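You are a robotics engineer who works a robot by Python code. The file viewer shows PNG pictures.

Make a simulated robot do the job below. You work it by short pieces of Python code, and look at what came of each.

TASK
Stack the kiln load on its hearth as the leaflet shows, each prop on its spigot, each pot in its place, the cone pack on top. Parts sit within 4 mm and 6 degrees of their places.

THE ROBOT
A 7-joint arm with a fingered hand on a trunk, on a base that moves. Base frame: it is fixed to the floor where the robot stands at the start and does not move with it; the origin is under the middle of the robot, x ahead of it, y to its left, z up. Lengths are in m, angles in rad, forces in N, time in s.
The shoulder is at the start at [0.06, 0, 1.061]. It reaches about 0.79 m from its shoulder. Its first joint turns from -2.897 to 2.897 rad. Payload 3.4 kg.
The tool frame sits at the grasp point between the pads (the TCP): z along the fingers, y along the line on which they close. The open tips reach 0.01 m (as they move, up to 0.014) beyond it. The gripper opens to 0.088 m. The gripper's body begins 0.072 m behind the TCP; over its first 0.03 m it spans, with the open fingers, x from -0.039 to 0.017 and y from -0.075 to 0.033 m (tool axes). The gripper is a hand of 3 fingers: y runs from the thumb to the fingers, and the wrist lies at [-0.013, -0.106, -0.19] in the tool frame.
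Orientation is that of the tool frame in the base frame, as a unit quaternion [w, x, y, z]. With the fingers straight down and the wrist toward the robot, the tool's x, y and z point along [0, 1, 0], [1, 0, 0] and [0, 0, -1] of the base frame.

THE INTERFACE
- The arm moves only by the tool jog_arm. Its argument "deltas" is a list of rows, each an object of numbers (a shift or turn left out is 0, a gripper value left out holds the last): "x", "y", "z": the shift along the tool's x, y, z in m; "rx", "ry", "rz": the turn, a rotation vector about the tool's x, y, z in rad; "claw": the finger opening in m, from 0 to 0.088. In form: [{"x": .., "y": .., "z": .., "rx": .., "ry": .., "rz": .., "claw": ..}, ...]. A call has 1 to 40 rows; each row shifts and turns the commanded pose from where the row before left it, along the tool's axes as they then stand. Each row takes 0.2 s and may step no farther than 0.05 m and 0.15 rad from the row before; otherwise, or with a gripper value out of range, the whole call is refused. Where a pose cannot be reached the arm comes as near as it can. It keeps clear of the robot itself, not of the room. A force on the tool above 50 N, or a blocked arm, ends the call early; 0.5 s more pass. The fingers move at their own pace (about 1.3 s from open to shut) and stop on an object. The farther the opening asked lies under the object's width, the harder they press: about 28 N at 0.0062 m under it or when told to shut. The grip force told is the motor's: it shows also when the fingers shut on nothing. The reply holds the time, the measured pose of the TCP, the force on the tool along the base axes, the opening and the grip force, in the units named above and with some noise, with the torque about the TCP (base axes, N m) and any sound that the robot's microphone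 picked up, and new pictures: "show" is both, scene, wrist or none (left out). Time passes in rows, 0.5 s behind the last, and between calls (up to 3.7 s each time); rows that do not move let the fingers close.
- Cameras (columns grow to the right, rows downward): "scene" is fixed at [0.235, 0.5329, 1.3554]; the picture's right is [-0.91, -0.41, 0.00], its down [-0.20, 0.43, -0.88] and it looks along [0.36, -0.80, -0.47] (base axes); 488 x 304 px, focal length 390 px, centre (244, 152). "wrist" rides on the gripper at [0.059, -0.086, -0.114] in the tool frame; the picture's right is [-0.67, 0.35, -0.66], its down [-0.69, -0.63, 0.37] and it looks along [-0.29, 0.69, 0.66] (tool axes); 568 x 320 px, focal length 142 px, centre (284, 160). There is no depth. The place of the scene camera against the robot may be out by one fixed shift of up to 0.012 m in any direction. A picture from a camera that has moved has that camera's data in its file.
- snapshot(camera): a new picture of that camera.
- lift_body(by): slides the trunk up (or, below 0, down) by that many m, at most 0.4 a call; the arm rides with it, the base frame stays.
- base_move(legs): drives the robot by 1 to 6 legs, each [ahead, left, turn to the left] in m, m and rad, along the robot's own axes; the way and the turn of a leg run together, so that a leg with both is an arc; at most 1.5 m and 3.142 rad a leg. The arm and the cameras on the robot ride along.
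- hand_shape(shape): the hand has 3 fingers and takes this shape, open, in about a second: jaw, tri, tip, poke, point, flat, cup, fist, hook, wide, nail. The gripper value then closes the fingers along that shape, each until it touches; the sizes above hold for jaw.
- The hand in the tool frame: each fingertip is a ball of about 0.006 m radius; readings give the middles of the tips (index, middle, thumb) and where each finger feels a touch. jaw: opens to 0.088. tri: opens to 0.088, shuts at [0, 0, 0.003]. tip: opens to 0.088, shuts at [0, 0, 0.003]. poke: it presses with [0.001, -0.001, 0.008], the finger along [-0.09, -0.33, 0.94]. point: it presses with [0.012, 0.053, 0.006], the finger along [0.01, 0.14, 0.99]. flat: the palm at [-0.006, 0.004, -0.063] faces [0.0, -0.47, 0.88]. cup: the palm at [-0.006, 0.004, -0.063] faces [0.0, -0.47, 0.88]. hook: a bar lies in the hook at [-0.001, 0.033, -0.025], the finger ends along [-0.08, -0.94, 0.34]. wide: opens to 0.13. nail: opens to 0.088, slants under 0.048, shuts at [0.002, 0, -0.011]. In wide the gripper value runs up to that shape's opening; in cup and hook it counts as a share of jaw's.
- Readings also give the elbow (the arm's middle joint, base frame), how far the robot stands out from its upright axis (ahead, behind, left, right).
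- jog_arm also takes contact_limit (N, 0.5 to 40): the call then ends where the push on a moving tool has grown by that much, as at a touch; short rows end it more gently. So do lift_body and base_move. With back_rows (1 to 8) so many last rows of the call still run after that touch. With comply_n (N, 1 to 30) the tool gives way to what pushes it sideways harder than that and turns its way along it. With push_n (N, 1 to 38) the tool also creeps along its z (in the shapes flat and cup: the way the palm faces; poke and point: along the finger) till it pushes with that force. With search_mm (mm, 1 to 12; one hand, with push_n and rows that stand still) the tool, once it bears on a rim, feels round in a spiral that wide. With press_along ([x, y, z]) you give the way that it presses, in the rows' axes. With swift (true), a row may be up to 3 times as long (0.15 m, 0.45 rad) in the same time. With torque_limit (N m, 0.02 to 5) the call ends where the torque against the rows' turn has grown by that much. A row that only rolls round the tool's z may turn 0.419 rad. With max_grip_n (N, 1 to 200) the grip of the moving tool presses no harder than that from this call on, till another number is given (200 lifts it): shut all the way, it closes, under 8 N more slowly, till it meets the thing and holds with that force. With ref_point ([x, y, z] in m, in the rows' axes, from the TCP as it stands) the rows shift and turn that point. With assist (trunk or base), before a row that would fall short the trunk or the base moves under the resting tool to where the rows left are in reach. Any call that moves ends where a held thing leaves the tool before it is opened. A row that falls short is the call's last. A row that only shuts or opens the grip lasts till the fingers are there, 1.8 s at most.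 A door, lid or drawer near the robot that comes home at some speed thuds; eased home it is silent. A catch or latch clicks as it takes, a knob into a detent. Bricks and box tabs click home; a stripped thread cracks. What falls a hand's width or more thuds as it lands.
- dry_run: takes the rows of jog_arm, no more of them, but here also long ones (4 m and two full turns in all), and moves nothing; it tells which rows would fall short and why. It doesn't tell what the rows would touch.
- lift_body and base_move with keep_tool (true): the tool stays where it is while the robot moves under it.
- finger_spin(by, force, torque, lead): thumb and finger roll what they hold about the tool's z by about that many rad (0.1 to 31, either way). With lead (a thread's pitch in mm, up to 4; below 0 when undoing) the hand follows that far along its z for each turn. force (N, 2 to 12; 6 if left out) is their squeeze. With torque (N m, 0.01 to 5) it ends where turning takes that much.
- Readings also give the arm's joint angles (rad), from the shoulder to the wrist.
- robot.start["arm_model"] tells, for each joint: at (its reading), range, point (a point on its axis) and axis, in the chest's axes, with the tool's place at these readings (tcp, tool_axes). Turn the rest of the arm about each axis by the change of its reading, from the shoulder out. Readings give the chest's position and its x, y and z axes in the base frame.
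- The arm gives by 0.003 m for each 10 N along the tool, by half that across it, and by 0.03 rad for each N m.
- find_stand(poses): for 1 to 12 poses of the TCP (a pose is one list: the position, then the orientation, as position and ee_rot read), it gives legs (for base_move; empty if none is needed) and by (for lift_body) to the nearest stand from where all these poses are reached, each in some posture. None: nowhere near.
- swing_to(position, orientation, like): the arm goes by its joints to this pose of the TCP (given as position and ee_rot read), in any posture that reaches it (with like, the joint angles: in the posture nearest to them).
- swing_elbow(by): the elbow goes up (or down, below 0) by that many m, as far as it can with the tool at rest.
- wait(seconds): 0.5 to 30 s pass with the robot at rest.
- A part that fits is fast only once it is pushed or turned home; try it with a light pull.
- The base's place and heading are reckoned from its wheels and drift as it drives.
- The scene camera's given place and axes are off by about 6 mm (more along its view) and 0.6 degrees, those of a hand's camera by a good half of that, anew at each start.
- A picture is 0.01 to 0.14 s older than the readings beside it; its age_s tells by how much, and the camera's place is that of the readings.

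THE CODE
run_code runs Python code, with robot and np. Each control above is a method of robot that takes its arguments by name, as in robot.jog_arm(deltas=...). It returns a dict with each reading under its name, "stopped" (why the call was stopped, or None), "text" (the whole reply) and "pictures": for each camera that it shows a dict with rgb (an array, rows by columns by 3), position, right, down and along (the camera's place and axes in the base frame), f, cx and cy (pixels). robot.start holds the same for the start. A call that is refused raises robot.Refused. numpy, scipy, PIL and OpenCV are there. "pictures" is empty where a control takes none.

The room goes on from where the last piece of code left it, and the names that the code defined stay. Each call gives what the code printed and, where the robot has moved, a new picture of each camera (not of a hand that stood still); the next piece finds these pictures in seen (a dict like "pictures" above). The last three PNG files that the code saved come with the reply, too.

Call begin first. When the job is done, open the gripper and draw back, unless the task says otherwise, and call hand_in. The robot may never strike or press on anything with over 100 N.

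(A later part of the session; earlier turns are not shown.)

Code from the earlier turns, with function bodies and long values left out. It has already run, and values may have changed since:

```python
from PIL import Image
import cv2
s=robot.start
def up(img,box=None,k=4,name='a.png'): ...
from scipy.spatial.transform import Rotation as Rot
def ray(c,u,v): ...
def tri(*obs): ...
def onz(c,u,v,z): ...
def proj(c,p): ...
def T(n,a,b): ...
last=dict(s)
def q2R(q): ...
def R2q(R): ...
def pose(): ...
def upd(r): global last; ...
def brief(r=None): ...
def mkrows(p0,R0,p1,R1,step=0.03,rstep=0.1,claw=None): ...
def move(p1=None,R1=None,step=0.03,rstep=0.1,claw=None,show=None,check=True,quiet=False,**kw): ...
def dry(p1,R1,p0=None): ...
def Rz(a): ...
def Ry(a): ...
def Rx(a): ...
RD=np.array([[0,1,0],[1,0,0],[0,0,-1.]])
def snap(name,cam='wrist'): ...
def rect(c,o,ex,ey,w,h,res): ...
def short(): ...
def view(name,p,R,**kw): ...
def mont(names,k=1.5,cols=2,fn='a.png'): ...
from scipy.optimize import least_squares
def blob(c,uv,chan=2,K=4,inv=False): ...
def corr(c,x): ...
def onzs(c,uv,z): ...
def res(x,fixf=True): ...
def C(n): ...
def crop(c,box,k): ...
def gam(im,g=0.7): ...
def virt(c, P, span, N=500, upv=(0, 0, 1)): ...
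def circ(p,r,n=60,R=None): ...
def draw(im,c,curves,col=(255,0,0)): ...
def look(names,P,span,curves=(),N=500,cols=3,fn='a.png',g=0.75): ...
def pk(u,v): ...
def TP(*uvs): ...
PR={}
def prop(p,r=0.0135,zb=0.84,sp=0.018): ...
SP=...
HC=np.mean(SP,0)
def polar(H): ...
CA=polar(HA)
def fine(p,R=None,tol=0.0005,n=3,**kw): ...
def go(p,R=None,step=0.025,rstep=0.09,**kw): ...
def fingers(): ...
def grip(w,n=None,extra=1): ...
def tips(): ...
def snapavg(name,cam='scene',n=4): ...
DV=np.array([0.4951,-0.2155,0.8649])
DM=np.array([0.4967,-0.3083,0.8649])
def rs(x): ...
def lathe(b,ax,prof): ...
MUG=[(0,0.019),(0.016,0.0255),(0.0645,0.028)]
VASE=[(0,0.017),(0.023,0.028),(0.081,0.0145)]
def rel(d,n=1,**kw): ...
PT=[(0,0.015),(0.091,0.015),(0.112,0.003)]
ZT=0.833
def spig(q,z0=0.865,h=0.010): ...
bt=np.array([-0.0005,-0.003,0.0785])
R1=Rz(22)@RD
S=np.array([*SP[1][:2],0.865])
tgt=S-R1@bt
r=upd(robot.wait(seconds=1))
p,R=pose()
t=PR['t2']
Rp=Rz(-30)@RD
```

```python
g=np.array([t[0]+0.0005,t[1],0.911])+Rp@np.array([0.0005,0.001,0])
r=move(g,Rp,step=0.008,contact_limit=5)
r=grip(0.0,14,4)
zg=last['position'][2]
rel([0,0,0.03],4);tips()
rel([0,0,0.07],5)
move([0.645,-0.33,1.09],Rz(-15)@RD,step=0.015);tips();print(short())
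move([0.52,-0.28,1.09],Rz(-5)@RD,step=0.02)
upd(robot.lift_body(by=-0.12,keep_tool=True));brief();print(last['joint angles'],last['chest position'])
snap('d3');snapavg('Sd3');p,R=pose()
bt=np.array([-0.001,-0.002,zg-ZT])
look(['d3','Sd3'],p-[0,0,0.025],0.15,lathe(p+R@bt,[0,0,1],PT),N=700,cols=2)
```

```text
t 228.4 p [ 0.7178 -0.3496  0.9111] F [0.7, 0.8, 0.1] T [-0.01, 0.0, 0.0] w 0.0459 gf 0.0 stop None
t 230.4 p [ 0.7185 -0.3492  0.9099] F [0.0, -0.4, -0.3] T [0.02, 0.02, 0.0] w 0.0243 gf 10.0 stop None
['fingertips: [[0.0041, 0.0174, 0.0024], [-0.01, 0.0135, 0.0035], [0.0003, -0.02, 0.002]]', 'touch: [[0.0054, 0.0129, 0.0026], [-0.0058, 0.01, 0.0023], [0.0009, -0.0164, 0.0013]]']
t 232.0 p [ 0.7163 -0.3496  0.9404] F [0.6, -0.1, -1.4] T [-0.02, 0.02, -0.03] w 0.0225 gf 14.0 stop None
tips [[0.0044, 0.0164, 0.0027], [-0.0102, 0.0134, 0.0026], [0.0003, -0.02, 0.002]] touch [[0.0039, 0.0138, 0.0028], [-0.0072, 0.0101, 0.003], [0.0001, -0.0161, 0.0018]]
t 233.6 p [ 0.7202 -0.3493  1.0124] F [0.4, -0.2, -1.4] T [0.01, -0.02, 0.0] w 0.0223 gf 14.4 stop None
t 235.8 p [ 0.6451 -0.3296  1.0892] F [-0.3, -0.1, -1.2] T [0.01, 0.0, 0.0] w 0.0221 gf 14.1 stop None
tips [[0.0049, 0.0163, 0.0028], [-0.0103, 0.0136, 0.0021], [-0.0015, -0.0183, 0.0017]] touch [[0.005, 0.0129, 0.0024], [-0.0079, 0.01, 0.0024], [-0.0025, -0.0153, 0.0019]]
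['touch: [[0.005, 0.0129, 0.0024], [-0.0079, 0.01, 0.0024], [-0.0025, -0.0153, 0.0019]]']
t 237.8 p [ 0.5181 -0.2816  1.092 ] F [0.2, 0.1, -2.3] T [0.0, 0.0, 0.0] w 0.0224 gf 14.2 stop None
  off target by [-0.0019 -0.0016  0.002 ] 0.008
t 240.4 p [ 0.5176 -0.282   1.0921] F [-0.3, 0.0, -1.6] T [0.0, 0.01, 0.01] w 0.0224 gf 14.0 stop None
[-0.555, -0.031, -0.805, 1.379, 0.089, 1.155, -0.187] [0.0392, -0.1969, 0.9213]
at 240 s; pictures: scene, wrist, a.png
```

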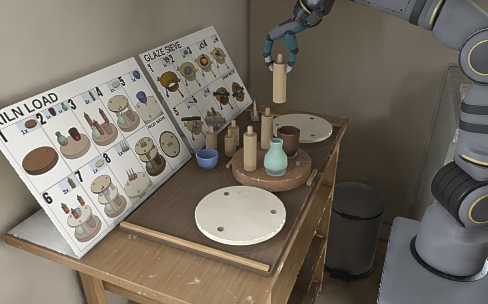

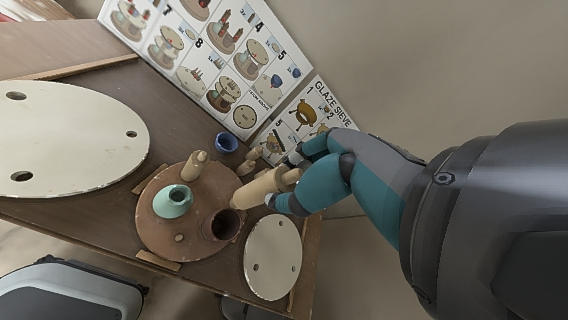

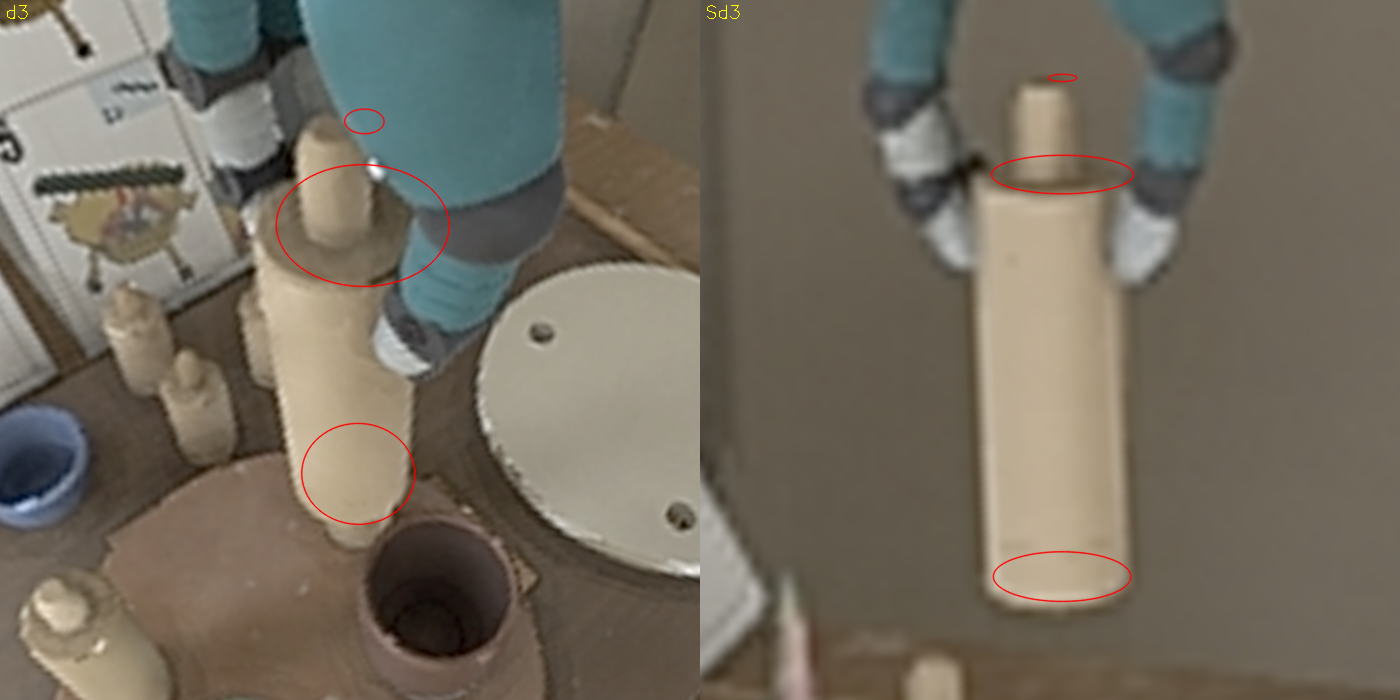

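```python
top=TP((338,228),(1047,180));bot=TP((349,478),(1058,583));tip=TP((322,127),(1042,84))
p,R=pose();print(R.T@(top-p),R.T@(bot-p),(top-bot)/np.linalg.norm(top-bot))
bt=R.T@(bot-p);at=R.T@(top-bot);at/=np.linalg.norm(at)
def plumb(R,at):
    return Rot.align_vectors([[0,0,1]],[R@at])[0].as_matrix()@R
R1=plumb(Rz(-3)@RD,at)
S=np.array([*SP[2][:2],0.865]);tgt=S-R1@bt;print(tgt)
go([tgt[0],tgt[1],1.06],R1,step=0.02)
print(dry(tgt,R1))
move(tgt+[0,0,0.017],R1,step=0.012);tips();print(last['joint angles'],last['position']-tgt)
snap('d4');snapavg('Sd4');p,R=pose()
look(['d4','Sd4'],S+[0,0,0.05],0.15,lathe(p+R@bt,R@at,PT)+sum([spig(q) for q in SP],[]),N=700,cols=2)
```

```text
[ 0.5171 -0.2788  1.1058] [0.0001, 0.0001]
[ 0.5152 -0.2799  1.0147] [0.0002, 0.0002]
[ 0.5177 -0.2768  1.1273] [0.0002, 0.0002]
[ 0.0031 -0.0009 -0.0136] [ 0.0019 -0.0021  0.0774] [0.0206 0.0118 0.9997]
[ 0.4567 -0.2645  0.9424]
t 244.2 p [ 0.4572 -0.265   1.0587] F [0.1, 0.0, -1.6] T [-0.03, -0.04, 0.06] w 0.0224 gf 14.1 stop None
['touch: [[0.0048, 0.0128, 0.0027], [-0.0072, 0.0098, 0.0032], [0.0, -0.0156, 0.0021]]']
every row is in reach
fingertips at the last pose, as now bent (base frame): [[0.473, -0.26, 0.939], [0.468, -0.274, 0.939], [0.436, -0.263, 0.94]]
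t 246.7 p [ 0.4572 -0.2639  0.9593] F [-0.2, -0.3, -1.3] T [0.01, 0.0, -0.02] w 0.0217 gf 14.3 stop None
tips [[0.0054, 0.0173, 0.0026], [-0.0104, 0.0124, 0.0025], [0.0009, -0.0185, 0.002]] touch [[0.0054, 0.0135, 0.0029], [-0.0066, 0.01, 0.0032], [0.0006, -0.0166, 0.0012]]
[-0.468, -0.419, -0.599, 2.112, -0.229, 0.726, 0.014] [0.0005 0.0006 0.0169]
at 247 s; pictures: scene, wrist, a.png
```

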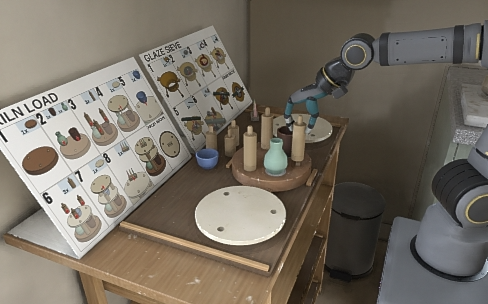

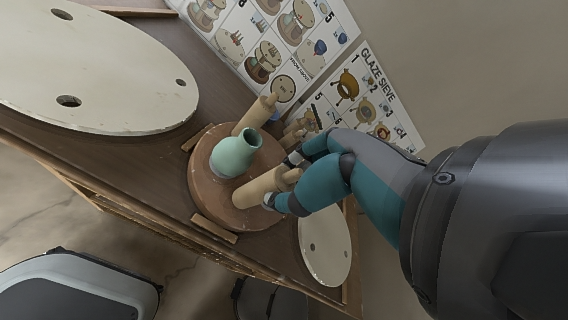

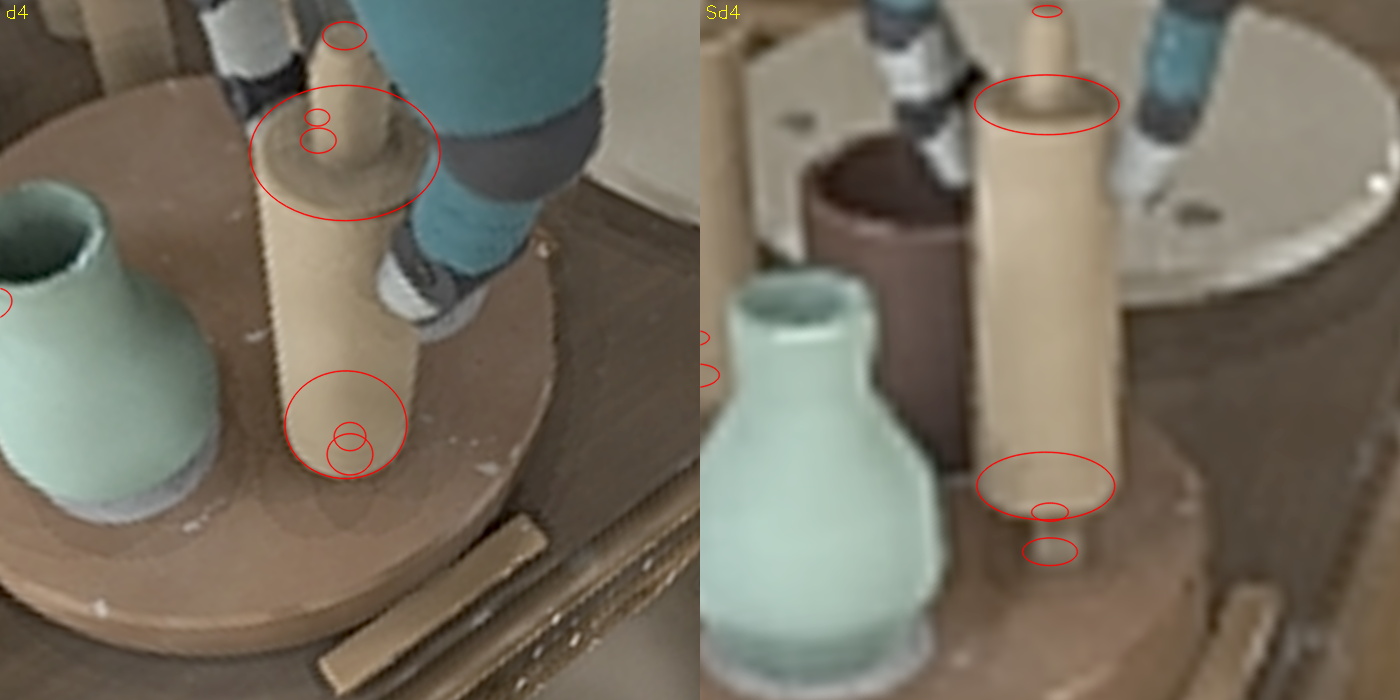

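```python
rel([-0.0007,-0.0004,-0.004])
r=rel([0,0,-0.020],10,contact_limit=4);tips()
r=upd(robot.wait(seconds=1));print(r.get('mean force'),r['position'])
snap('d5');snapavg('Sd5');p,R=pose()
look(['d5','Sd5'],S+[0,0,0.05],0.15,lathe(S,[0,0,1],PT),N=600,cols=2)
```

```text
t 247.4 p [ 0.4562 -0.2639  0.9556] F [0.2, -0.6, -0.4] T [-0.01, 0.01, 0.02] w 0.0216 gf 14.0 stop None
t 249.9 p [ 0.4557 -0.265   0.942 ] F [0.5, -0.8, 1.3] T [-0.06, -0.02, -0.01] w 0.0225 gf 13.9 stop stopped in row 10: the force on the tool changed by as much as was asked; the commanded pose now lies on the row's line, as far along as the tool got
tips [[0.0054, 0.0173, 0.0026], [-0.0095, 0.0141, 0.0034], [-0.0001, -0.0188, 0.0019]] touch [[0.0054, 0.0132, 0.0032], [-0.0072, 0.0098, 0.0028], [0.0002, -0.015, 0.0021]]
[-0.64, -0.52, 0.68] [0.4557, -0.2644, 0.9405]
at 251 s; pictures: scene, wrist, a.png
```

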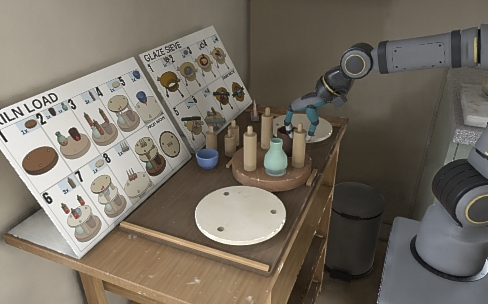

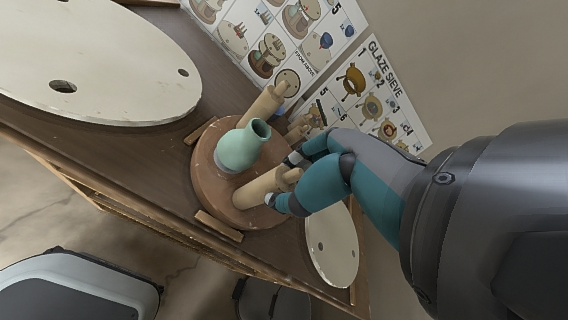

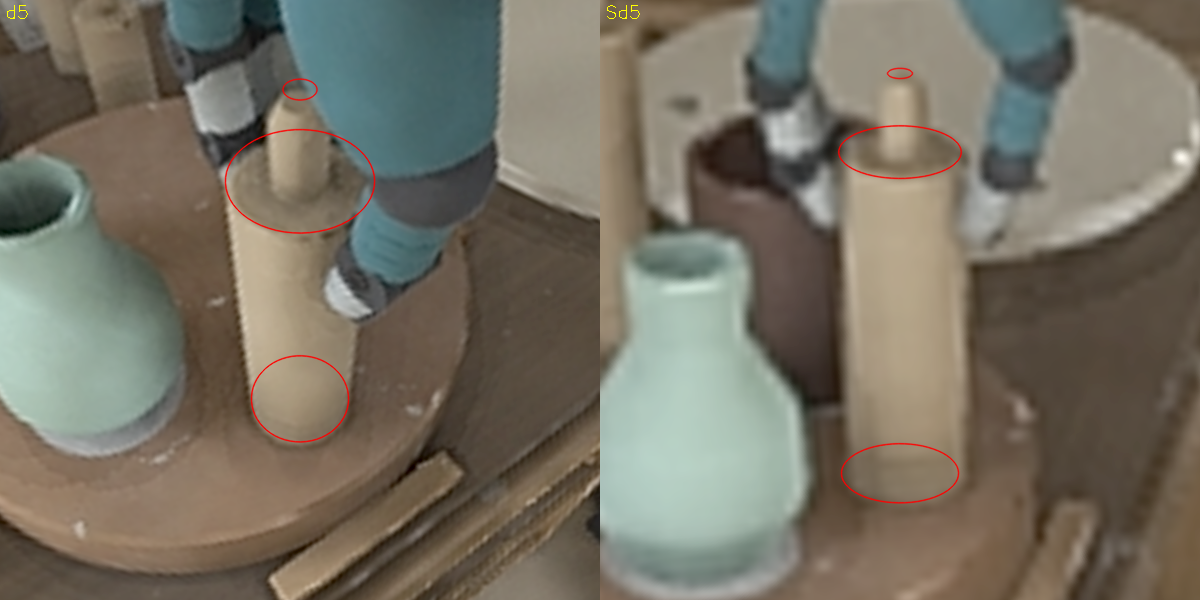

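```python
grip(0.031,None,1);grip(0.038,None,1)
rel([0,0,0.085],6)
view('e1',[0.56,-0.33,1.04],RD,claw=0.06)
view('e2',[0.60,-0.27,1.04],Rz(40)@RD)
view('e3',[0.54,-0.35,1.04],Rz(-40)@RD)
snapavg('Se3')
cv=lathe(DV,[0,0,1],VASE)[1:]+lathe(DM,[0,0,1],MUG)[2:]+sum([lathe([*q[:2],0.8635],[0,0,1],PT)[1:] for q in SP],[])
look(['e1','e2','e3','Se3'],HC+[0,0,0.05],0.22,cv,N=750,cols=2)
```

```text
t 252.2 p [ 0.4553 -0.264   0.9405] F [0.0, 0.0, 0.0] T [0.06, 0.01, 0.0] w 0.0305 gf 0.0 stop None
['fingertips: [[0.0061, 0.0211, 0.0025], [-0.0099, 0.0195, 0.003], [-0.0002, -0.0217, 0.0017]]']
t 252.9 p [ 0.4552 -0.264   0.9404] F [0.7, 0.3, 1.0] T [0.02, 0.01, -0.01] w 0.0373 gf 0.1 stop None
['fingertips: [[0.0047, 0.0251, 0.0025], [-0.0099, 0.0256, 0.0023], [-0.0006, -0.0262, 0.0023]]']
t 254.7 p [ 0.4566 -0.2646  1.0255] F [-0.7, 0.8, 0.2] T [0.0, -0.01, 0.01] w 0.0373 gf 0.0 stop None
e1 [ 0.5587 -0.3284  1.0404] [-0.393, 0.248, -0.963, 1.337, 0.557, 1.115, -0.609] []
e2 [ 0.6022 -0.2721  1.0398] [-0.003, 0.574, -0.672, 0.853, 0.949, 1.543, -1.136] []
e3 [ 0.5394 -0.3494  1.0395] [-0.885, 0.244, -1.361, 1.443, 0.072, 1.021, 0.283] []
at 263 s; pictures: scene, wrist, a.png
```

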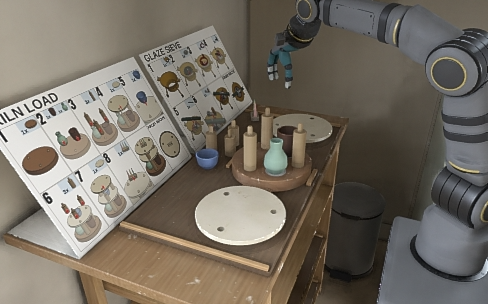

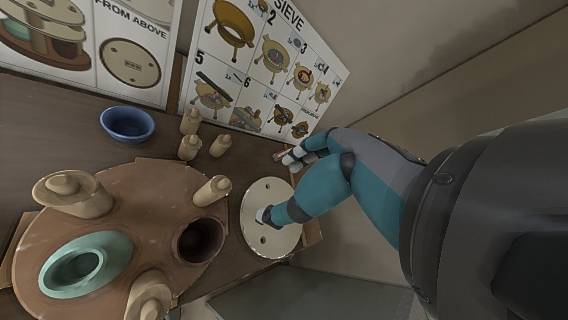

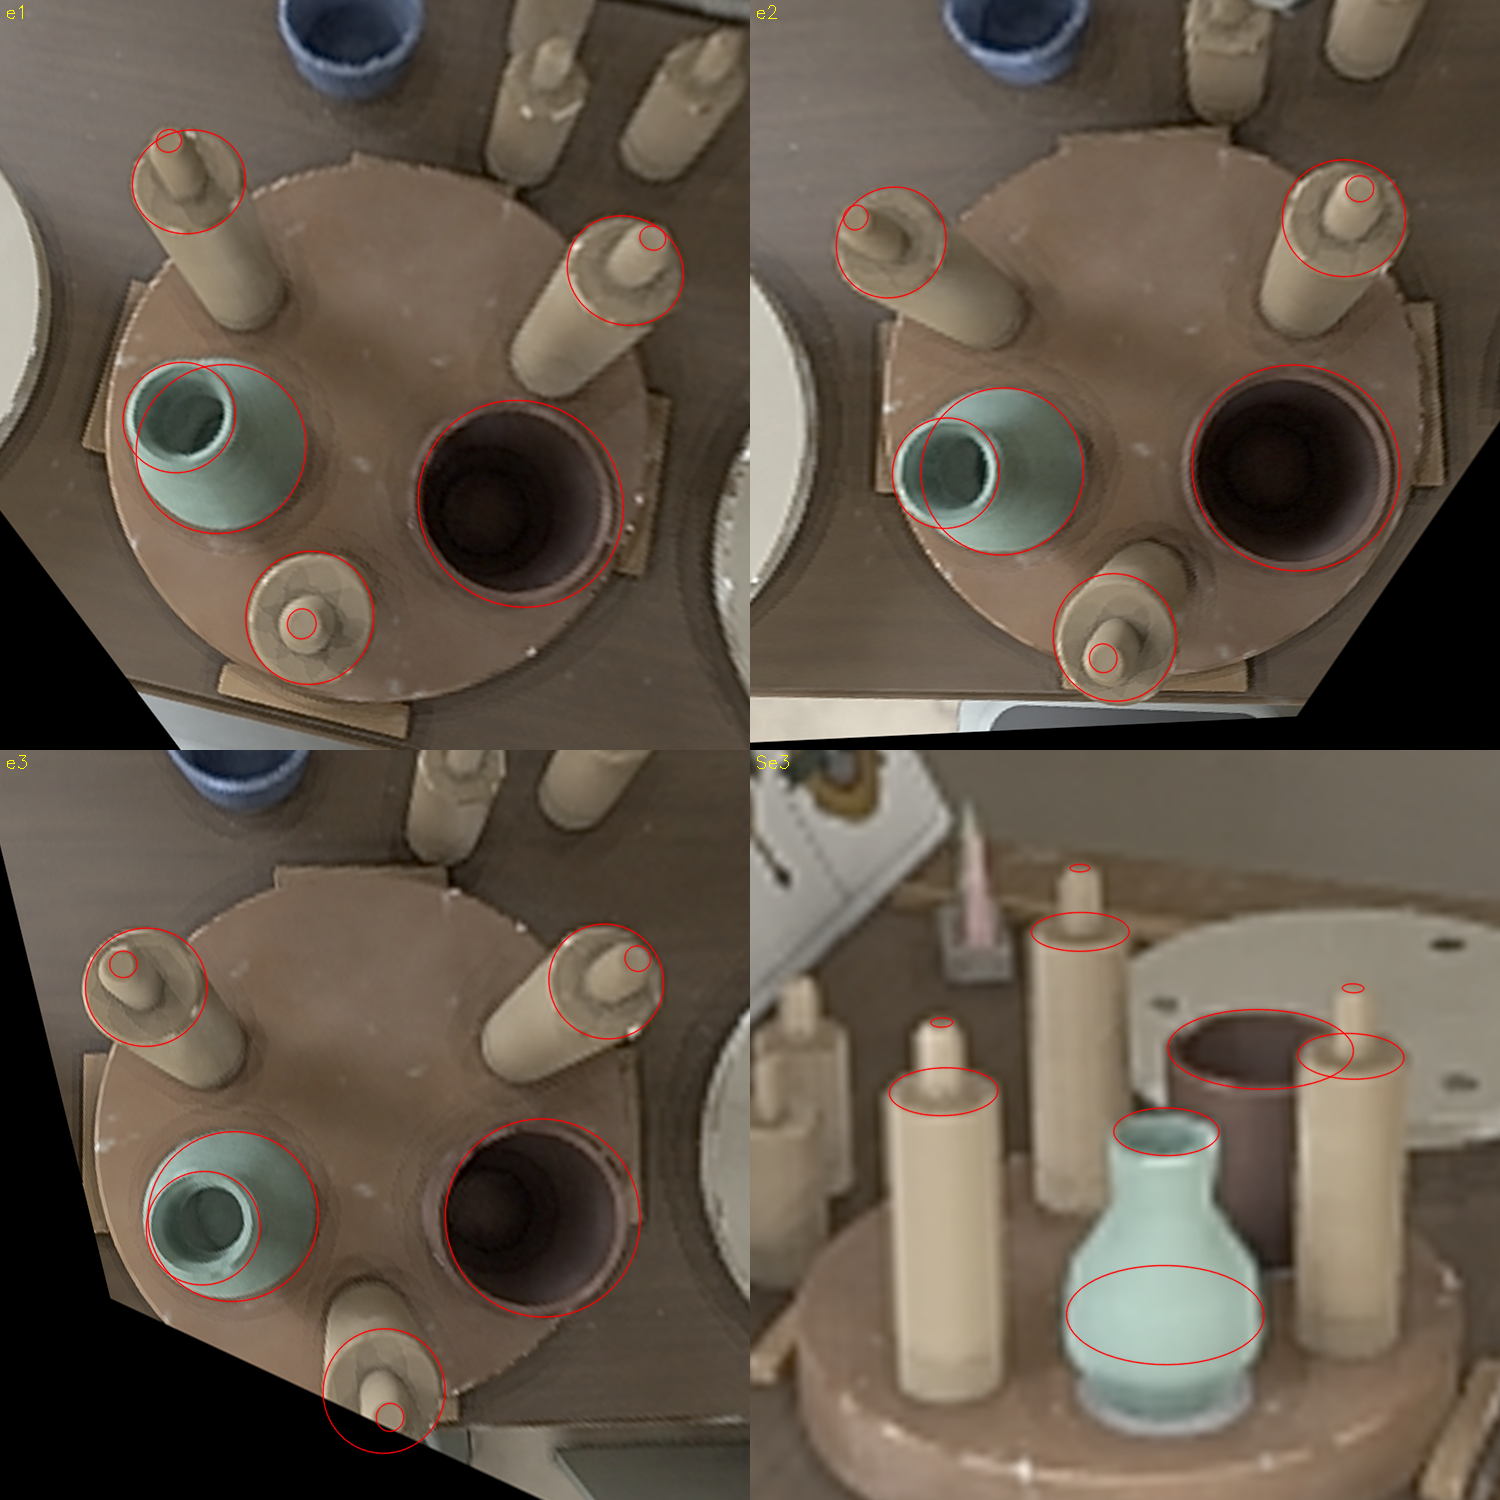

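```python
AM=s['arm_model'];q_at=np.array(AM['at']);Jp=np.array(AM['point']);Ja=np.array(AM['axis']);Ja/=np.linalg.norm(Ja,axis=1)[:,None];JR=np.array(AM['range'])
def fk(q,chest=None,allp=False):
    Rr=np.eye(3);tt=np.zeros(3);pts=[]
    for i in range(7):
        Ri=Rot.from_rotvec(Ja[i]*(q[i]-q_at[i])).as_matrix()
        pts.append(Rr@Jp[i]+tt)
        tt=tt+Rr@(Jp[i]-Ri@Jp[i]);Rr=Rr@Ri
    ch=np.array(last['chest position'] if chest is None else chest)
    p=Rr@np.array(AM['tcp'])+tt+ch;R=Rr@np.array(AM['tool_axes']).T
    return (p,R,np.array(pts)+ch) if allp else (p,R)
print(fk(last['joint angles']),pose())
def ik(p,R,q0,chest=None,w=0.003):
    def f(q):
        a,B=fk(q,chest);return np.r_[(a-p),0.3*Rot.from_matrix(B.T@R).as_rotvec(),w*(q-q0)]
    r=least_squares(f,np.clip(q0,JR[:,0]+.03,JR[:,1]-.03),bounds=(JR[:,0]+.02,JR[:,1]-.02));return r.x,np.linalg.norm(r.fun[:6])
view('r1',[0.40,-0.05,1.15],Rz(30)@RD)
view('r2',[0.33,0.10,1.15],Rz(95)@RD)
mont(['r1','r2'],2.5,1)
```

```text
(array([ 0.5402, -0.3476,  1.0391]), array([[ 0.6387,  0.7695, -0.0015],
       [ 0.7695, -0.6387,  0.0025],
       [ 0.001 , -0.0027, -1.    ]])) (array([ 0.5394, -0.3494,  1.0395]), array([[ 0.6407,  0.7678, -0.0008],
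       [ 0.7678, -0.6407,  0.0018],
       [ 0.0008, -0.0018, -1.    ]]))
r1 [ 0.4004 -0.0489  1.1498] [-2.258, 0.469, -2.428, 1.419, 0.679, 1.506, -0.506] []
r2 [0.3292 0.0999 1.1502] [-2.637, -0.194, -1.724, 1.089, 0.26, 1.55, -0.738] []
at 271 s; pictures: scene, wrist, a.png
```

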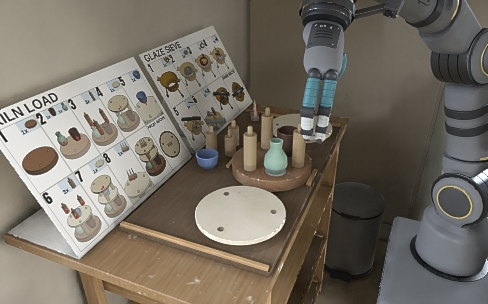

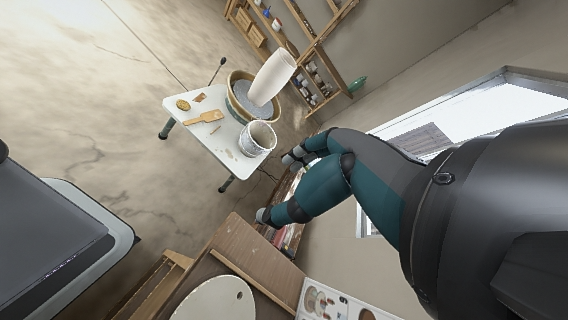

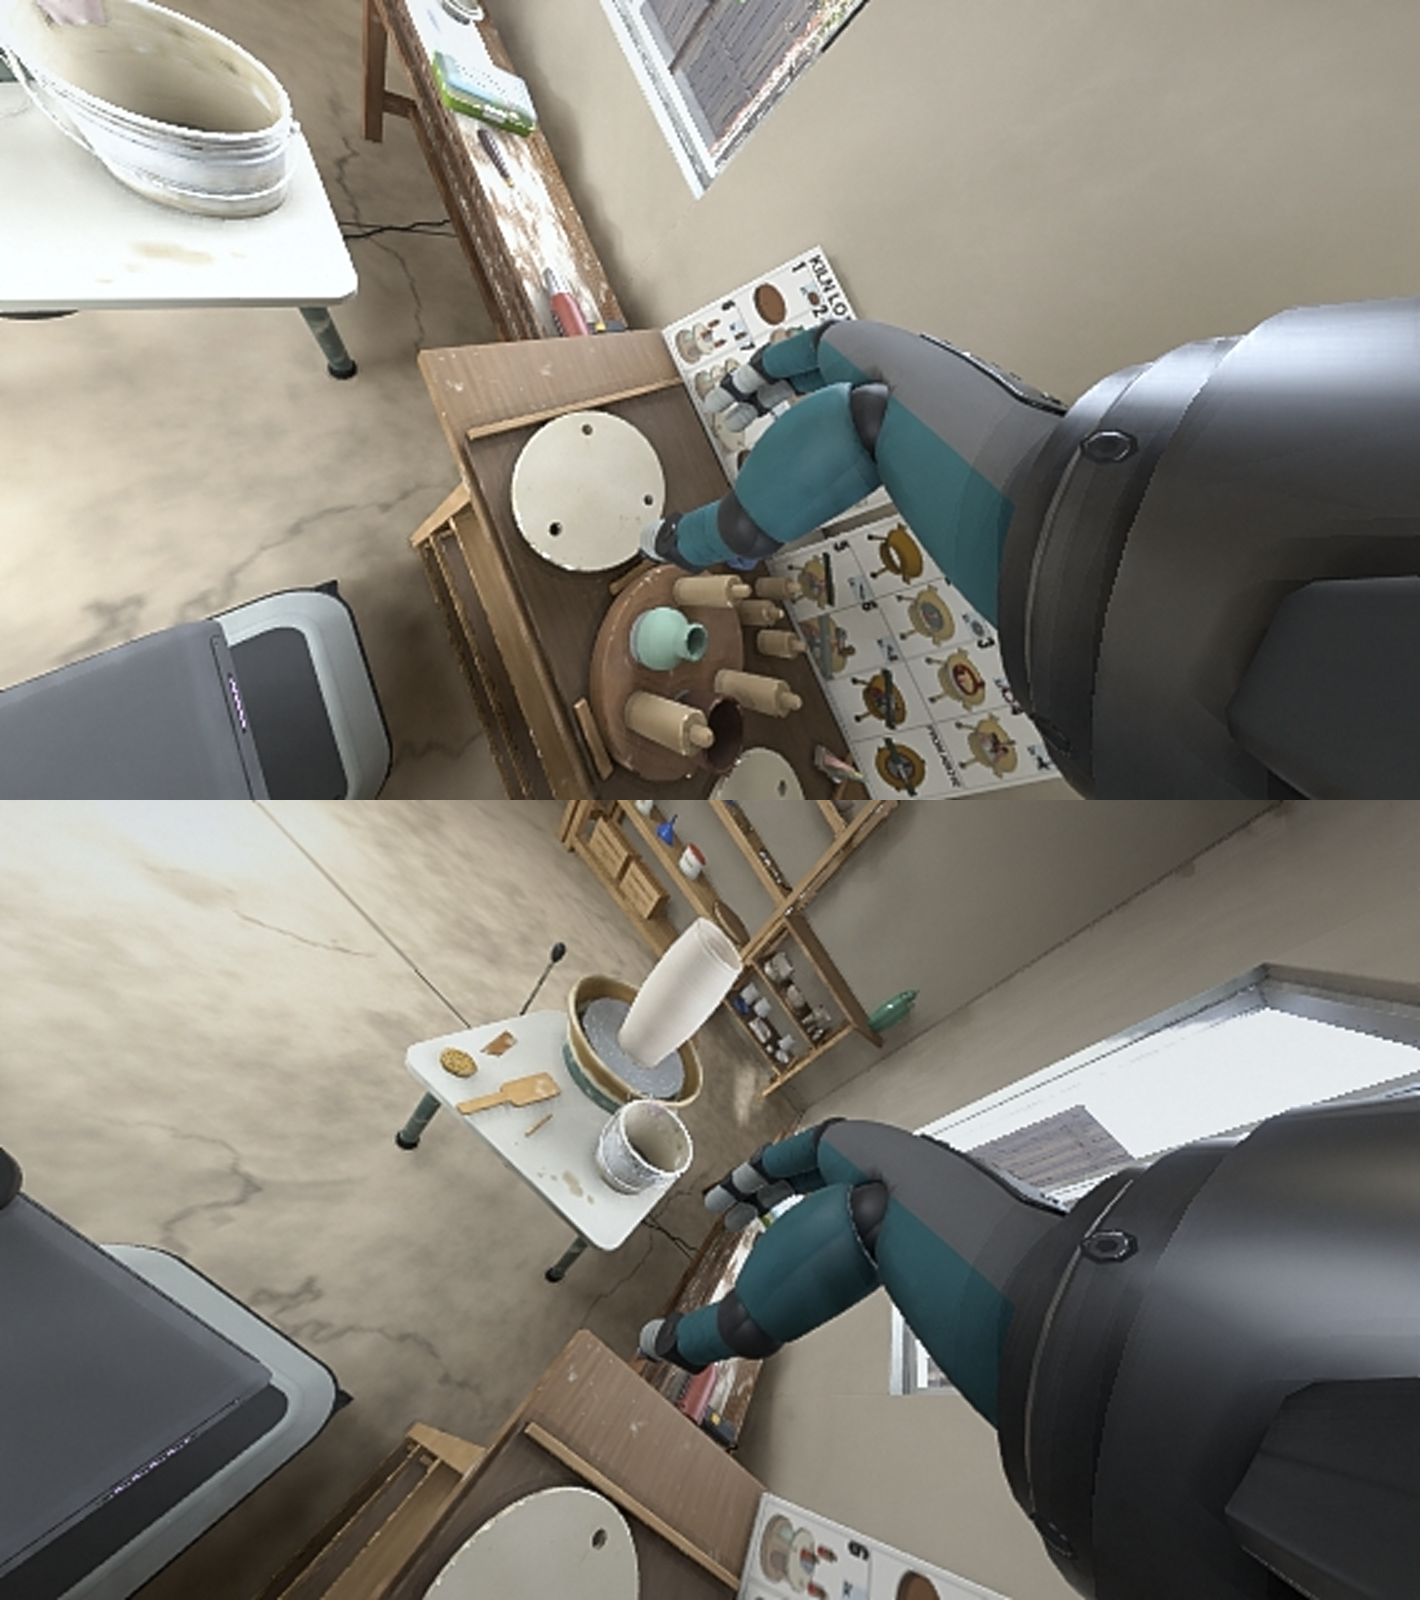

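```python
a=rect(C('r2'),[0.6,1.2,0],[0,-1,0],[-1,0,0],2.2,1.8,0.003)
view('r3',[0.20,0.15,1.2],Rz(135)@RD)
b=rect(C('r3'),[0.6,1.2,0],[0,-1,0],[-1,0,0],2.2,1.8,0.003)
for im in (a,b):
    for x in np.arange(-1.0,0.6,0.5): cv2.line(im,(0,int((0.6-x)/0.003)),(733,int((0.6-x)/0.003)),(255,0,0),1)
    for y in np.arange(-0.5,1.2,0.5): cv2.line(im,(int((1.2-y)/0.003),0),(int((1.2-y)/0.003),600),(255,0,0),1)
Image.fromarray(np.hstack([a,b])).save('a.png')
```

```text
r3 [0.284  0.1155 1.1683] [-2.854, -0.382, -1.52, 0.974, 0.005, 1.648, -0.665] []
at 272 s; pictures: scene, wrist, a.png
```

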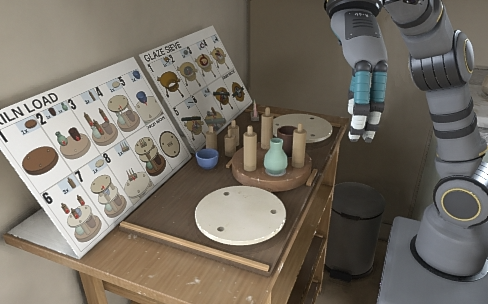

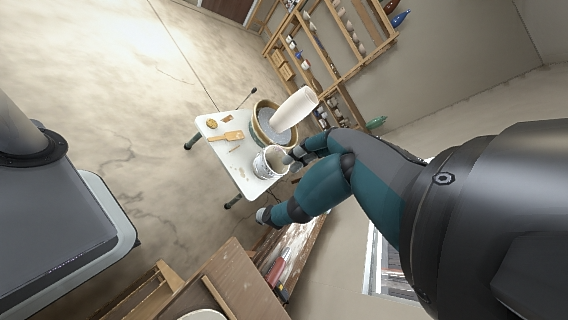

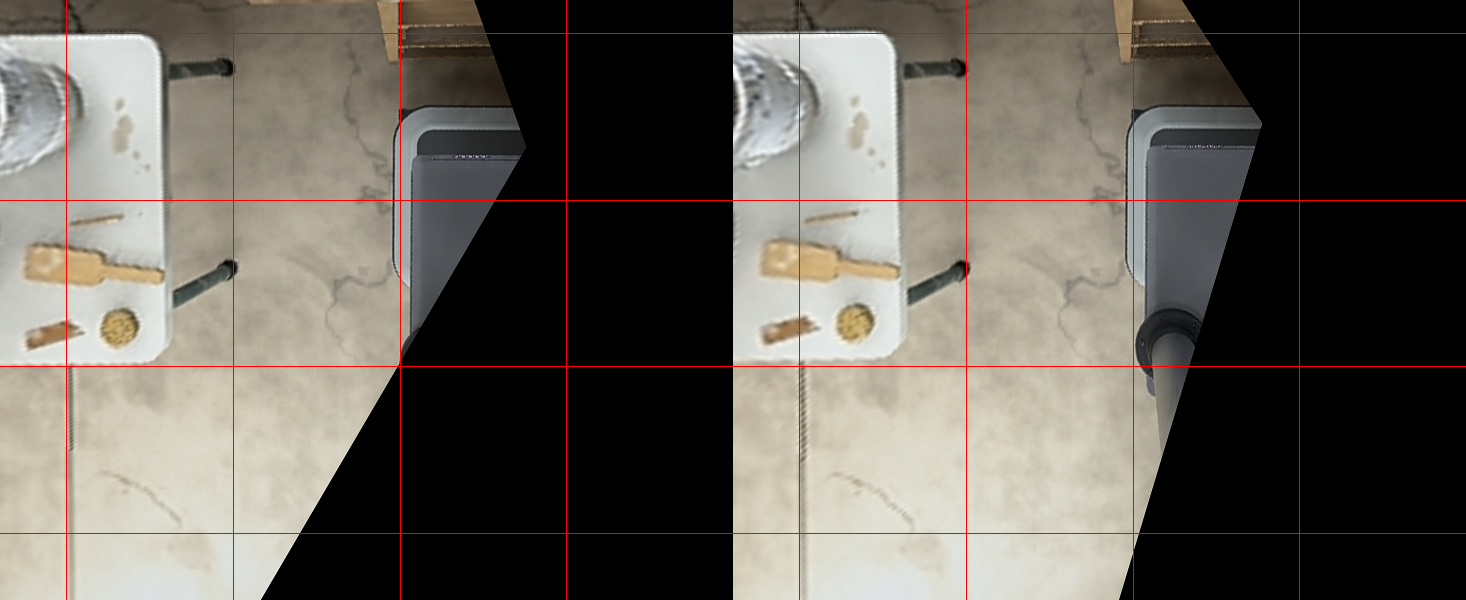

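```python
UP0=np.array([[0,0,1],[-1,0,0],[0,-1,0.]]);DN0=np.array([[0,0,1],[1,0,0],[0,1,0.]])
def Rup(h,ph): return Rz(h)@Ry(-ph)@UP0
def Rdn(h,ph): return Rz(h)@Ry(-ph)@DN0
def dirv(a): return np.array([np.cos(np.radians(a)),np.sin(np.radians(a)),0])
pa=CA+0.066*dirv(170)-[0,0,0.005];pd=np.array([*HC[:2],0.96])+0.066*dirv(150)
seq=[(pa-[0.08,0,0],Rup(-10,-30)),(pa,Rup(-10,-30)),(pa+[0,0,0.03],Rup(-10,0)),(pa+[0,0,0.06],Rup(-10,25)),(pa+[0,0,0.16],Rup(-10,25)),(pd+[0,0,0.05],Rup(-30,25)),(pd,Rup(-30,25)),(pd-0.08*dirv(-30),Rup(-30,10))]
rng=np.random.default_rng(0)
for ch in [(-0.15,0.0,1.0),(-0.2,0.0,0.9),(-0.15,0.1,0.8),(-0.2,0,1.1),(-0.2,-0.15,0.9)]:
    print('chest',ch)
    for q0 in [np.array([0,0.2,0,1.6,0,0.3,2.9]),np.array([0,0.2,0,1.6,0,0.3,-2.9]),np.array([0,0.2,0,1.6,2.6,0.3,0]),np.array([0,0.2,0,1.6,1.5,0.3,1.5]),np.array([0,0.2,0,1.6,-1.5,0.3,-1.5])]:
        q=q0;Q=[];E=[]
        for p,R in seq:
            q,e=ik(p,R,q,ch);q,e=ik(p,R,q,ch);Q.append(q);E.append(e)
        Q=np.array(Q);print('  err',round(max(E),4),'min',Q.min(0).round(2),'max',Q.max(0).round(2))
```

```text
chest (-0.15, 0.0, 1.0)
  err 0.0 min [-0.71  0.23 -0.76  1.72  0.29 -0.97  2.74] max [0.23 0.61 0.08 2.2  0.61 0.56 2.98]
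  err 0.0 min [-0.97  0.27 -1.    1.72 -0.14 -0.89 -2.98] max [-0.04  0.78 -0.04  2.2   0.29  0.51 -2.73]
  err 0.0 min [ 0.12  0.27  0.16  1.72  0.21 -1.11  0.41] max [ 1.15  0.86  1.17  2.2   2.84 -0.39  2.41]
  err 0.0 min [-0.96  0.23 -1.07  1.72  0.29 -0.97  2.7 ] max [0.23 0.75 0.08 2.2  0.87 0.66 2.98]
  err 0.0013 min [ 0.01  0.23 -0.08  1.72 -2.84  0.44 -2.47] max [ 0.91  0.78  1.1   2.2  -0.63  0.98 -0.17]
chest (-0.2, 0.0, 0.9)
  err 0.0 min [-0.89  0.19 -1.07  1.31  0.36 -0.58  1.74] max [-0.03  0.74 -0.26  1.98  1.59  0.97  2.98]
  err 0.0 min [-1.02  0.25 -1.16  1.31 -0.16 -0.53 -2.97] max [-0.02  0.68 -0.01  1.98  0.23  0.88 -2.72]
  err 0.0 min [-0.38  0.19 -0.39  1.31  0.43 -0.91  0.38] max [ 0.4   0.59  0.47  1.98  2.84 -0.11  2.77]
  err 0.0 min [-0.89  0.19 -1.07  1.31  0.36 -0.58  1.74] max [-0.03  0.74 -0.26  1.98  1.59  0.97  2.98]
  err 0.0 min [-1.08  0.29 -1.2   1.31 -0.74 -0.5  -2.78] max [ 0.45  0.72  0.53  1.98  0.1   0.92 -2.2 ]
chest (-0.15, 0.1, 0.8)
  err 0.0001 min [-1.53 -0.26 -1.66  1.29  0.11 -0.33  2.55] max [0.62 0.43 0.13 2.06 0.68 1.13 2.98]
  err 0.0 min [ 0.98 -0.39  0.97  1.29 -2.04 -0.4  -2.98] max [ 2.05  0.69  1.74  2.06 -0.35  1.21 -1.43]
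  err 0.0 min [ 0.97 -0.39  0.97  1.29  1.1  -1.2   0.13] max [2.05 0.69 1.74 2.06 2.84 0.4  1.71]
  err 0.0001 min [-1.53 -0.26 -1.66  1.29  0.11 -0.33  2.55] max [0.62 0.43 0.13 2.06 0.68 1.13 2.98]
  err 0.0 min [ 1.06  0.67  1.48  1.29 -2.35  0.77 -2.71] max [ 1.6   1.17  2.    2.06 -0.83  1.34 -1.76]
chest (-0.2, 0, 1.1)
  err 0.0 min [-0.31  0.66 -0.43  1.43  0.24 -1.05  2.88] max [0.23 0.99 0.1  1.96 0.55 0.46 2.98]
  err 0.0 min [-0.49  0.68 -0.56  1.43 -0.06 -0.97 -2.98] max [-0.06  1.08 -0.07  1.96  0.43  0.41 -2.88]
  err 0.0442 min [-1.22  0.68 -1.7   1.43  2.58 -0.43  0.41] max [0.04 2.04 0.07 1.96 2.84 0.74 2.34]
  err 0.0 min [-0.56  0.66 -0.73  1.43  0.24 -1.05  2.49] max [0.23 1.07 0.1  1.96 1.08 0.57 2.98]
  err 0.0 min [-0.2   0.67 -0.27  1.43 -2.84  0.36 -2.33] max [ 0.74  1.2   0.95  1.96 -0.96  1.01  0.01]
chest (-0.2, -0.15, 0.9)
  err 0.0176 min [-1.35  1.17 -2.09  1.25  1.23  0.63  2.89] max [-0.91  1.92 -1.68  1.88  2.12  1.45  2.98]
  err 0.0 min [-0.86  0.2  -0.58  1.14 -2.12  0.34 -2.56] max [-0.31  0.67  0.01  1.88 -0.23  0.99 -0.57]
  err 0.0 min [-0.64  0.19 -0.33  1.14  1.   -1.    0.62] max [-0.24  0.67  0.11  1.88  2.84 -0.41  2.51]
  err 0.0176 min [-1.35  1.17 -2.09  1.25  1.23  0.63  2.89] max [-0.91  1.92 -1.68  1.88  2.12  1.45  2.98]
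  err 0.0 min [-0.13  0.2   0.24  1.14 -2.21  0.59 -2.38] max [ 0.11  0.72  0.57  1.88 -0.56  1.06 -0.79]
at 272 s; pictures: none, as the robot has not moved
```

```python
def swing(p,R,like):
    r=upd(robot.swing_to(position=[float(x) for x in p],orientation=R2q(R),like=[float(x) for x in like]));brief();print(last['joint angles'],'elbow',last['elbow'],short());return r
p,R=pose()
q,e=ik(np.array([0.22,0.17,1.2]),Rz(100)@RD,np.array([-1.3,0,0,1.3,0,1.3,0]));print(q,e)
swing([0.22,0.17,1.2],Rz(100)@RD,q)
move([-0.02,0.17,1.2],Rz(165)@RD);print(short(),last['joint angles']);snap('r4')
b=rect(C('r4'),[0.3,0.8,0],[0,-1,0],[-1,0,0],1.8,1.6,0.0025)
for x in np.arange(-1.0,0.3,0.5): cv2.line(b,(0,int((0.3-x)/0.0025)),(733,int((0.3-x)/0.0025)),(255,0,0),1)
for y in np.arange(-0.5,0.8,0.5): cv2.line(b,(int((0.8-y)/0.0025),0),(int((0.8-y)/0.0025),700),(255,0,0),1)
Image.fromarray(b).save('a.png')
```

```text
[-1.0533  0.1704  0.0004  0.7445  0.3963  1.6902 -0.5348] 0.00011864754370242646
t 275.4 p [0.2197 0.1709 1.2004] F [-1.0, -0.5, 0.5] T [0.02, 0.02, 0.03] w 0.0581 gf 0.1 stop None
[-1.096, 0.18, -0.059, 0.73, 0.415, 1.698, -0.541] elbow [0.1365, -0.1244, 1.1741] []
t 279.2 p [-0.0015  0.1672  1.1977] F [-0.9, 0.6, -0.1] T [-0.05, -0.01, 0.01] w 0.0581 gf 0.1 stop None
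  off target by [ 0.0185 -0.0028 -0.0023] 0.097
['out of reach, approached as far as the arm can: row 12 (row 12: joint 6 at its end (1 is at the shoulder); short by 0.02 m and 0.105 rad)'] [-1.459, 0.494, 0.435, 0.264, 0.36, 2.007, -0.757]
at 279 s; pictures: scene, wrist, a.png
```

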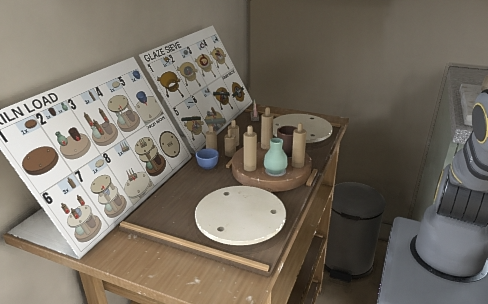

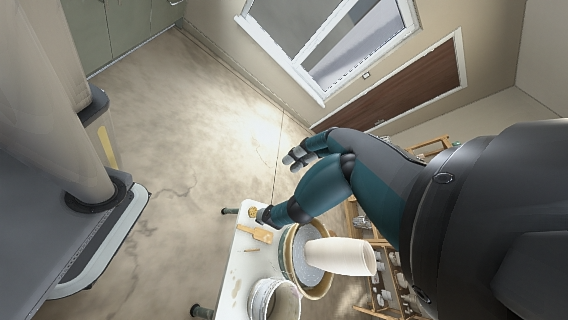

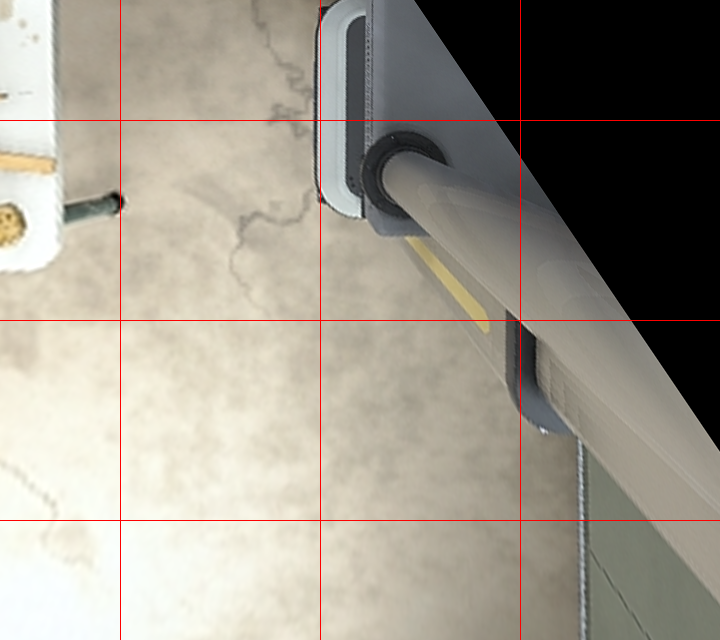

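```python
move([0.2,0.15,1.18],Rz(100)@RD)
q,e=ik(np.array([0.45,-0.1,1.15]),RD,np.array([-0.3,0,0,1.5,0,1.0,0]));print(q,e)
swing([0.45,-0.1,1.15],RD,q)
r=upd(robot.base_move(legs=[[-0.17,0,0]]));print(r['text'])
q=np.array([-0.6,0.4,-0.3,1.6,-1.2,0.7,-1.5])
for p,R in [(np.array([0.30,-0.02,1.0]),Rup(-10,0)),(np.array([0.33,-0.02,0.78]),Rup(-10,0))]+seq:
    q,e=ik(p,R,q);q,e=ik(p,R,q);print(q,round(e,4),fk(q,None,True)[2][3])
```

```text
t 282.0 p [0.2022 0.152  1.1802] F [-1.1, -0.4, 0.0] T [-0.01, 0.02, 0.03] w 0.0581 gf 0.0 stop None
[-0.249  -0.1853  0.0651  1.3446 -0.1806  1.3636  0.2975] 3.123468848155547e-05
t 284.4 p [ 0.4496 -0.1002  1.1495] F [0.7, 0.6, -0.8] T [0.02, 0.0, 0.01] w 0.0581 gf 0.1 stop None
[-0.284, -0.178, 0.035, 1.333, -0.188, 1.367, 0.302] elbow [0.0898, -0.2003, 1.1804] []
t: 285.9
position: [0.2825, -0.1008, 1.1495]
ee_rot: [0.0, 0.709, 0.705, 0.001]
wrist_force: [0.0, -0.3, -0.5]
wrist_torque: [0.04, 0.04, 0.01]
gripper_width: 0.0581
grasp_force: 0.0
shape: jaw
fingertips: [[0.0047, 0.0353, 0.0033], [-0.0095, 0.0364, 0.0033], [0.0001, -0.0361, 0.0015]]
joint angles: [-0.284, -0.175, 0.037, 1.333, -0.19, 1.365, 0.304]
elbow: [-0.081, -0.1973, 1.1855]
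trunk travel left (down, up): [-0.394, 0.196]
robot x, y, heading: [-0.1315, -0.198, -0.003]
stands out: [0.471, 0.271, 0.264, 0.263]
chest position: [-0.1285, -0.1948, 0.9198]
chest axes: [[1.0, -0.0055, 0.0], [0.0055, 1.0, -0.0006], [0.0, 0.0006, 1.0]]
[-0.877  -0.1961  0.0006  2.1226 -1.0206  0.9509 -1.5718] 0.0 [-0.0784 -0.2077  1.1822]
[-0.8147  0.4015 -0.0133  2.2637 -1.7512  0.7342 -0.598 ] 0.0 [ 0.0243 -0.0978  1.1463]
[-0.2901  0.2331  0.2907  1.8576 -0.4681  0.8084 -2.1199] 0.0 [ 0.018  -0.1588  1.1658]
[-0.2552  0.4908  0.2681  1.4988 -0.4747  0.8894 -2.2434] 0.0 [ 0.0772 -0.1474  1.1341]
[-0.4419  0.3485  0.155   1.8733 -1.389   0.634  -1.319 ] 0.0 [ 0.0394 -0.1381  1.1532]
[-0.5061  0.4266  0.1355  1.9948 -2.0784  0.9584 -0.6663] 0.0 [ 0.0515 -0.1232  1.143 ]
[-0.4896  0.2103  0.1509  1.9172 -1.8398  0.837  -1.008 ] 0.0 [ 0.0073 -0.1488  1.1676]
[-0.2752  0.1975 -0.0383  1.9575 -1.8778  0.7842 -0.9445] 0.0 [ 0.0144 -0.1728  1.1687]
[-0.2737  0.2986 -0.0372  2.0074 -2.0093  0.8378 -0.7496] 0.0 [ 0.0381 -0.1662  1.1588]
[-0.3445  0.0275  0.046   2.1461 -1.4802  0.7884 -1.1682] 0.0 [-0.029  -0.1791  1.1794]
at 286 s; pictures: scene, wrist
```

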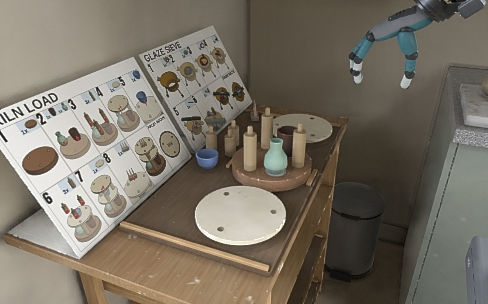

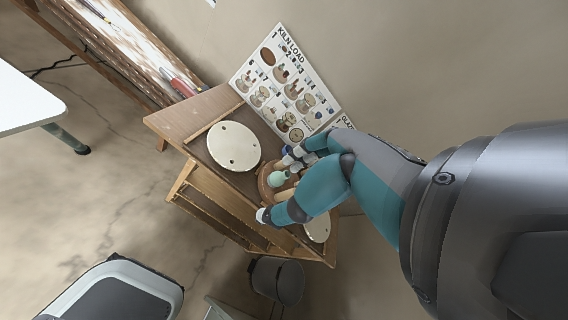

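```python
p=np.array([0.30,-0.02,1.14]);R=Rup(-10,-10)
q,e=ik(p,R,np.array([-0.6,-0.1,0.1,1.9,-0.9,0.9,-1.7]));print(q,e)
swing(p,R,q)
view('f1',[0.32,-0.02,0.95],Rup(-10,-10));print(last['elbow'])
view('f2',[0.33,-0.02,0.84],Rup(-10,0));print(last['elbow'])
view('f3',[0.33,-0.02,0.765],Rup(-10,0));print(last['elbow'])
look(['f1','f2','f3'],CA-[0,0,0.015],0.24,[circ(CA,0.092)],N=640,cols=3)
```

```text
[-0.6807 -0.1353  0.1171  1.507  -0.6033  1.3362 -2.1551] 5.7578195795079284e-05
t 288.7 p [ 0.3002 -0.0199  1.138 ] F [-0.6, -0.6, 0.0] T [0.03, 0.02, 0.0] w 0.0581 gf 0.1 stop None
[-0.602, -0.127, 0.19, 1.501, -0.593, 1.33, -2.162] elbow [-0.076, -0.1878, 1.1829] []
f1 [ 0.3208 -0.0198  0.9524] [-0.555, -0.075, 0.206, 2.058, -0.805, 0.836, -1.744] []
[-0.0607, -0.1838, 1.1832]
f2 [ 0.3275 -0.0203  0.8385] [-0.665, 0.206, 0.147, 2.267, -1.541, 0.742, -0.899] []
[-0.0034, -0.1393, 1.1693]
f3 [ 0.3309 -0.0204  0.7659] [-0.684, 0.464, 0.12, 2.244, -1.82, 0.789, -0.553] []
[0.0442, -0.1024, 1.1393]
at 295 s; pictures: scene, wrist, a.png
```

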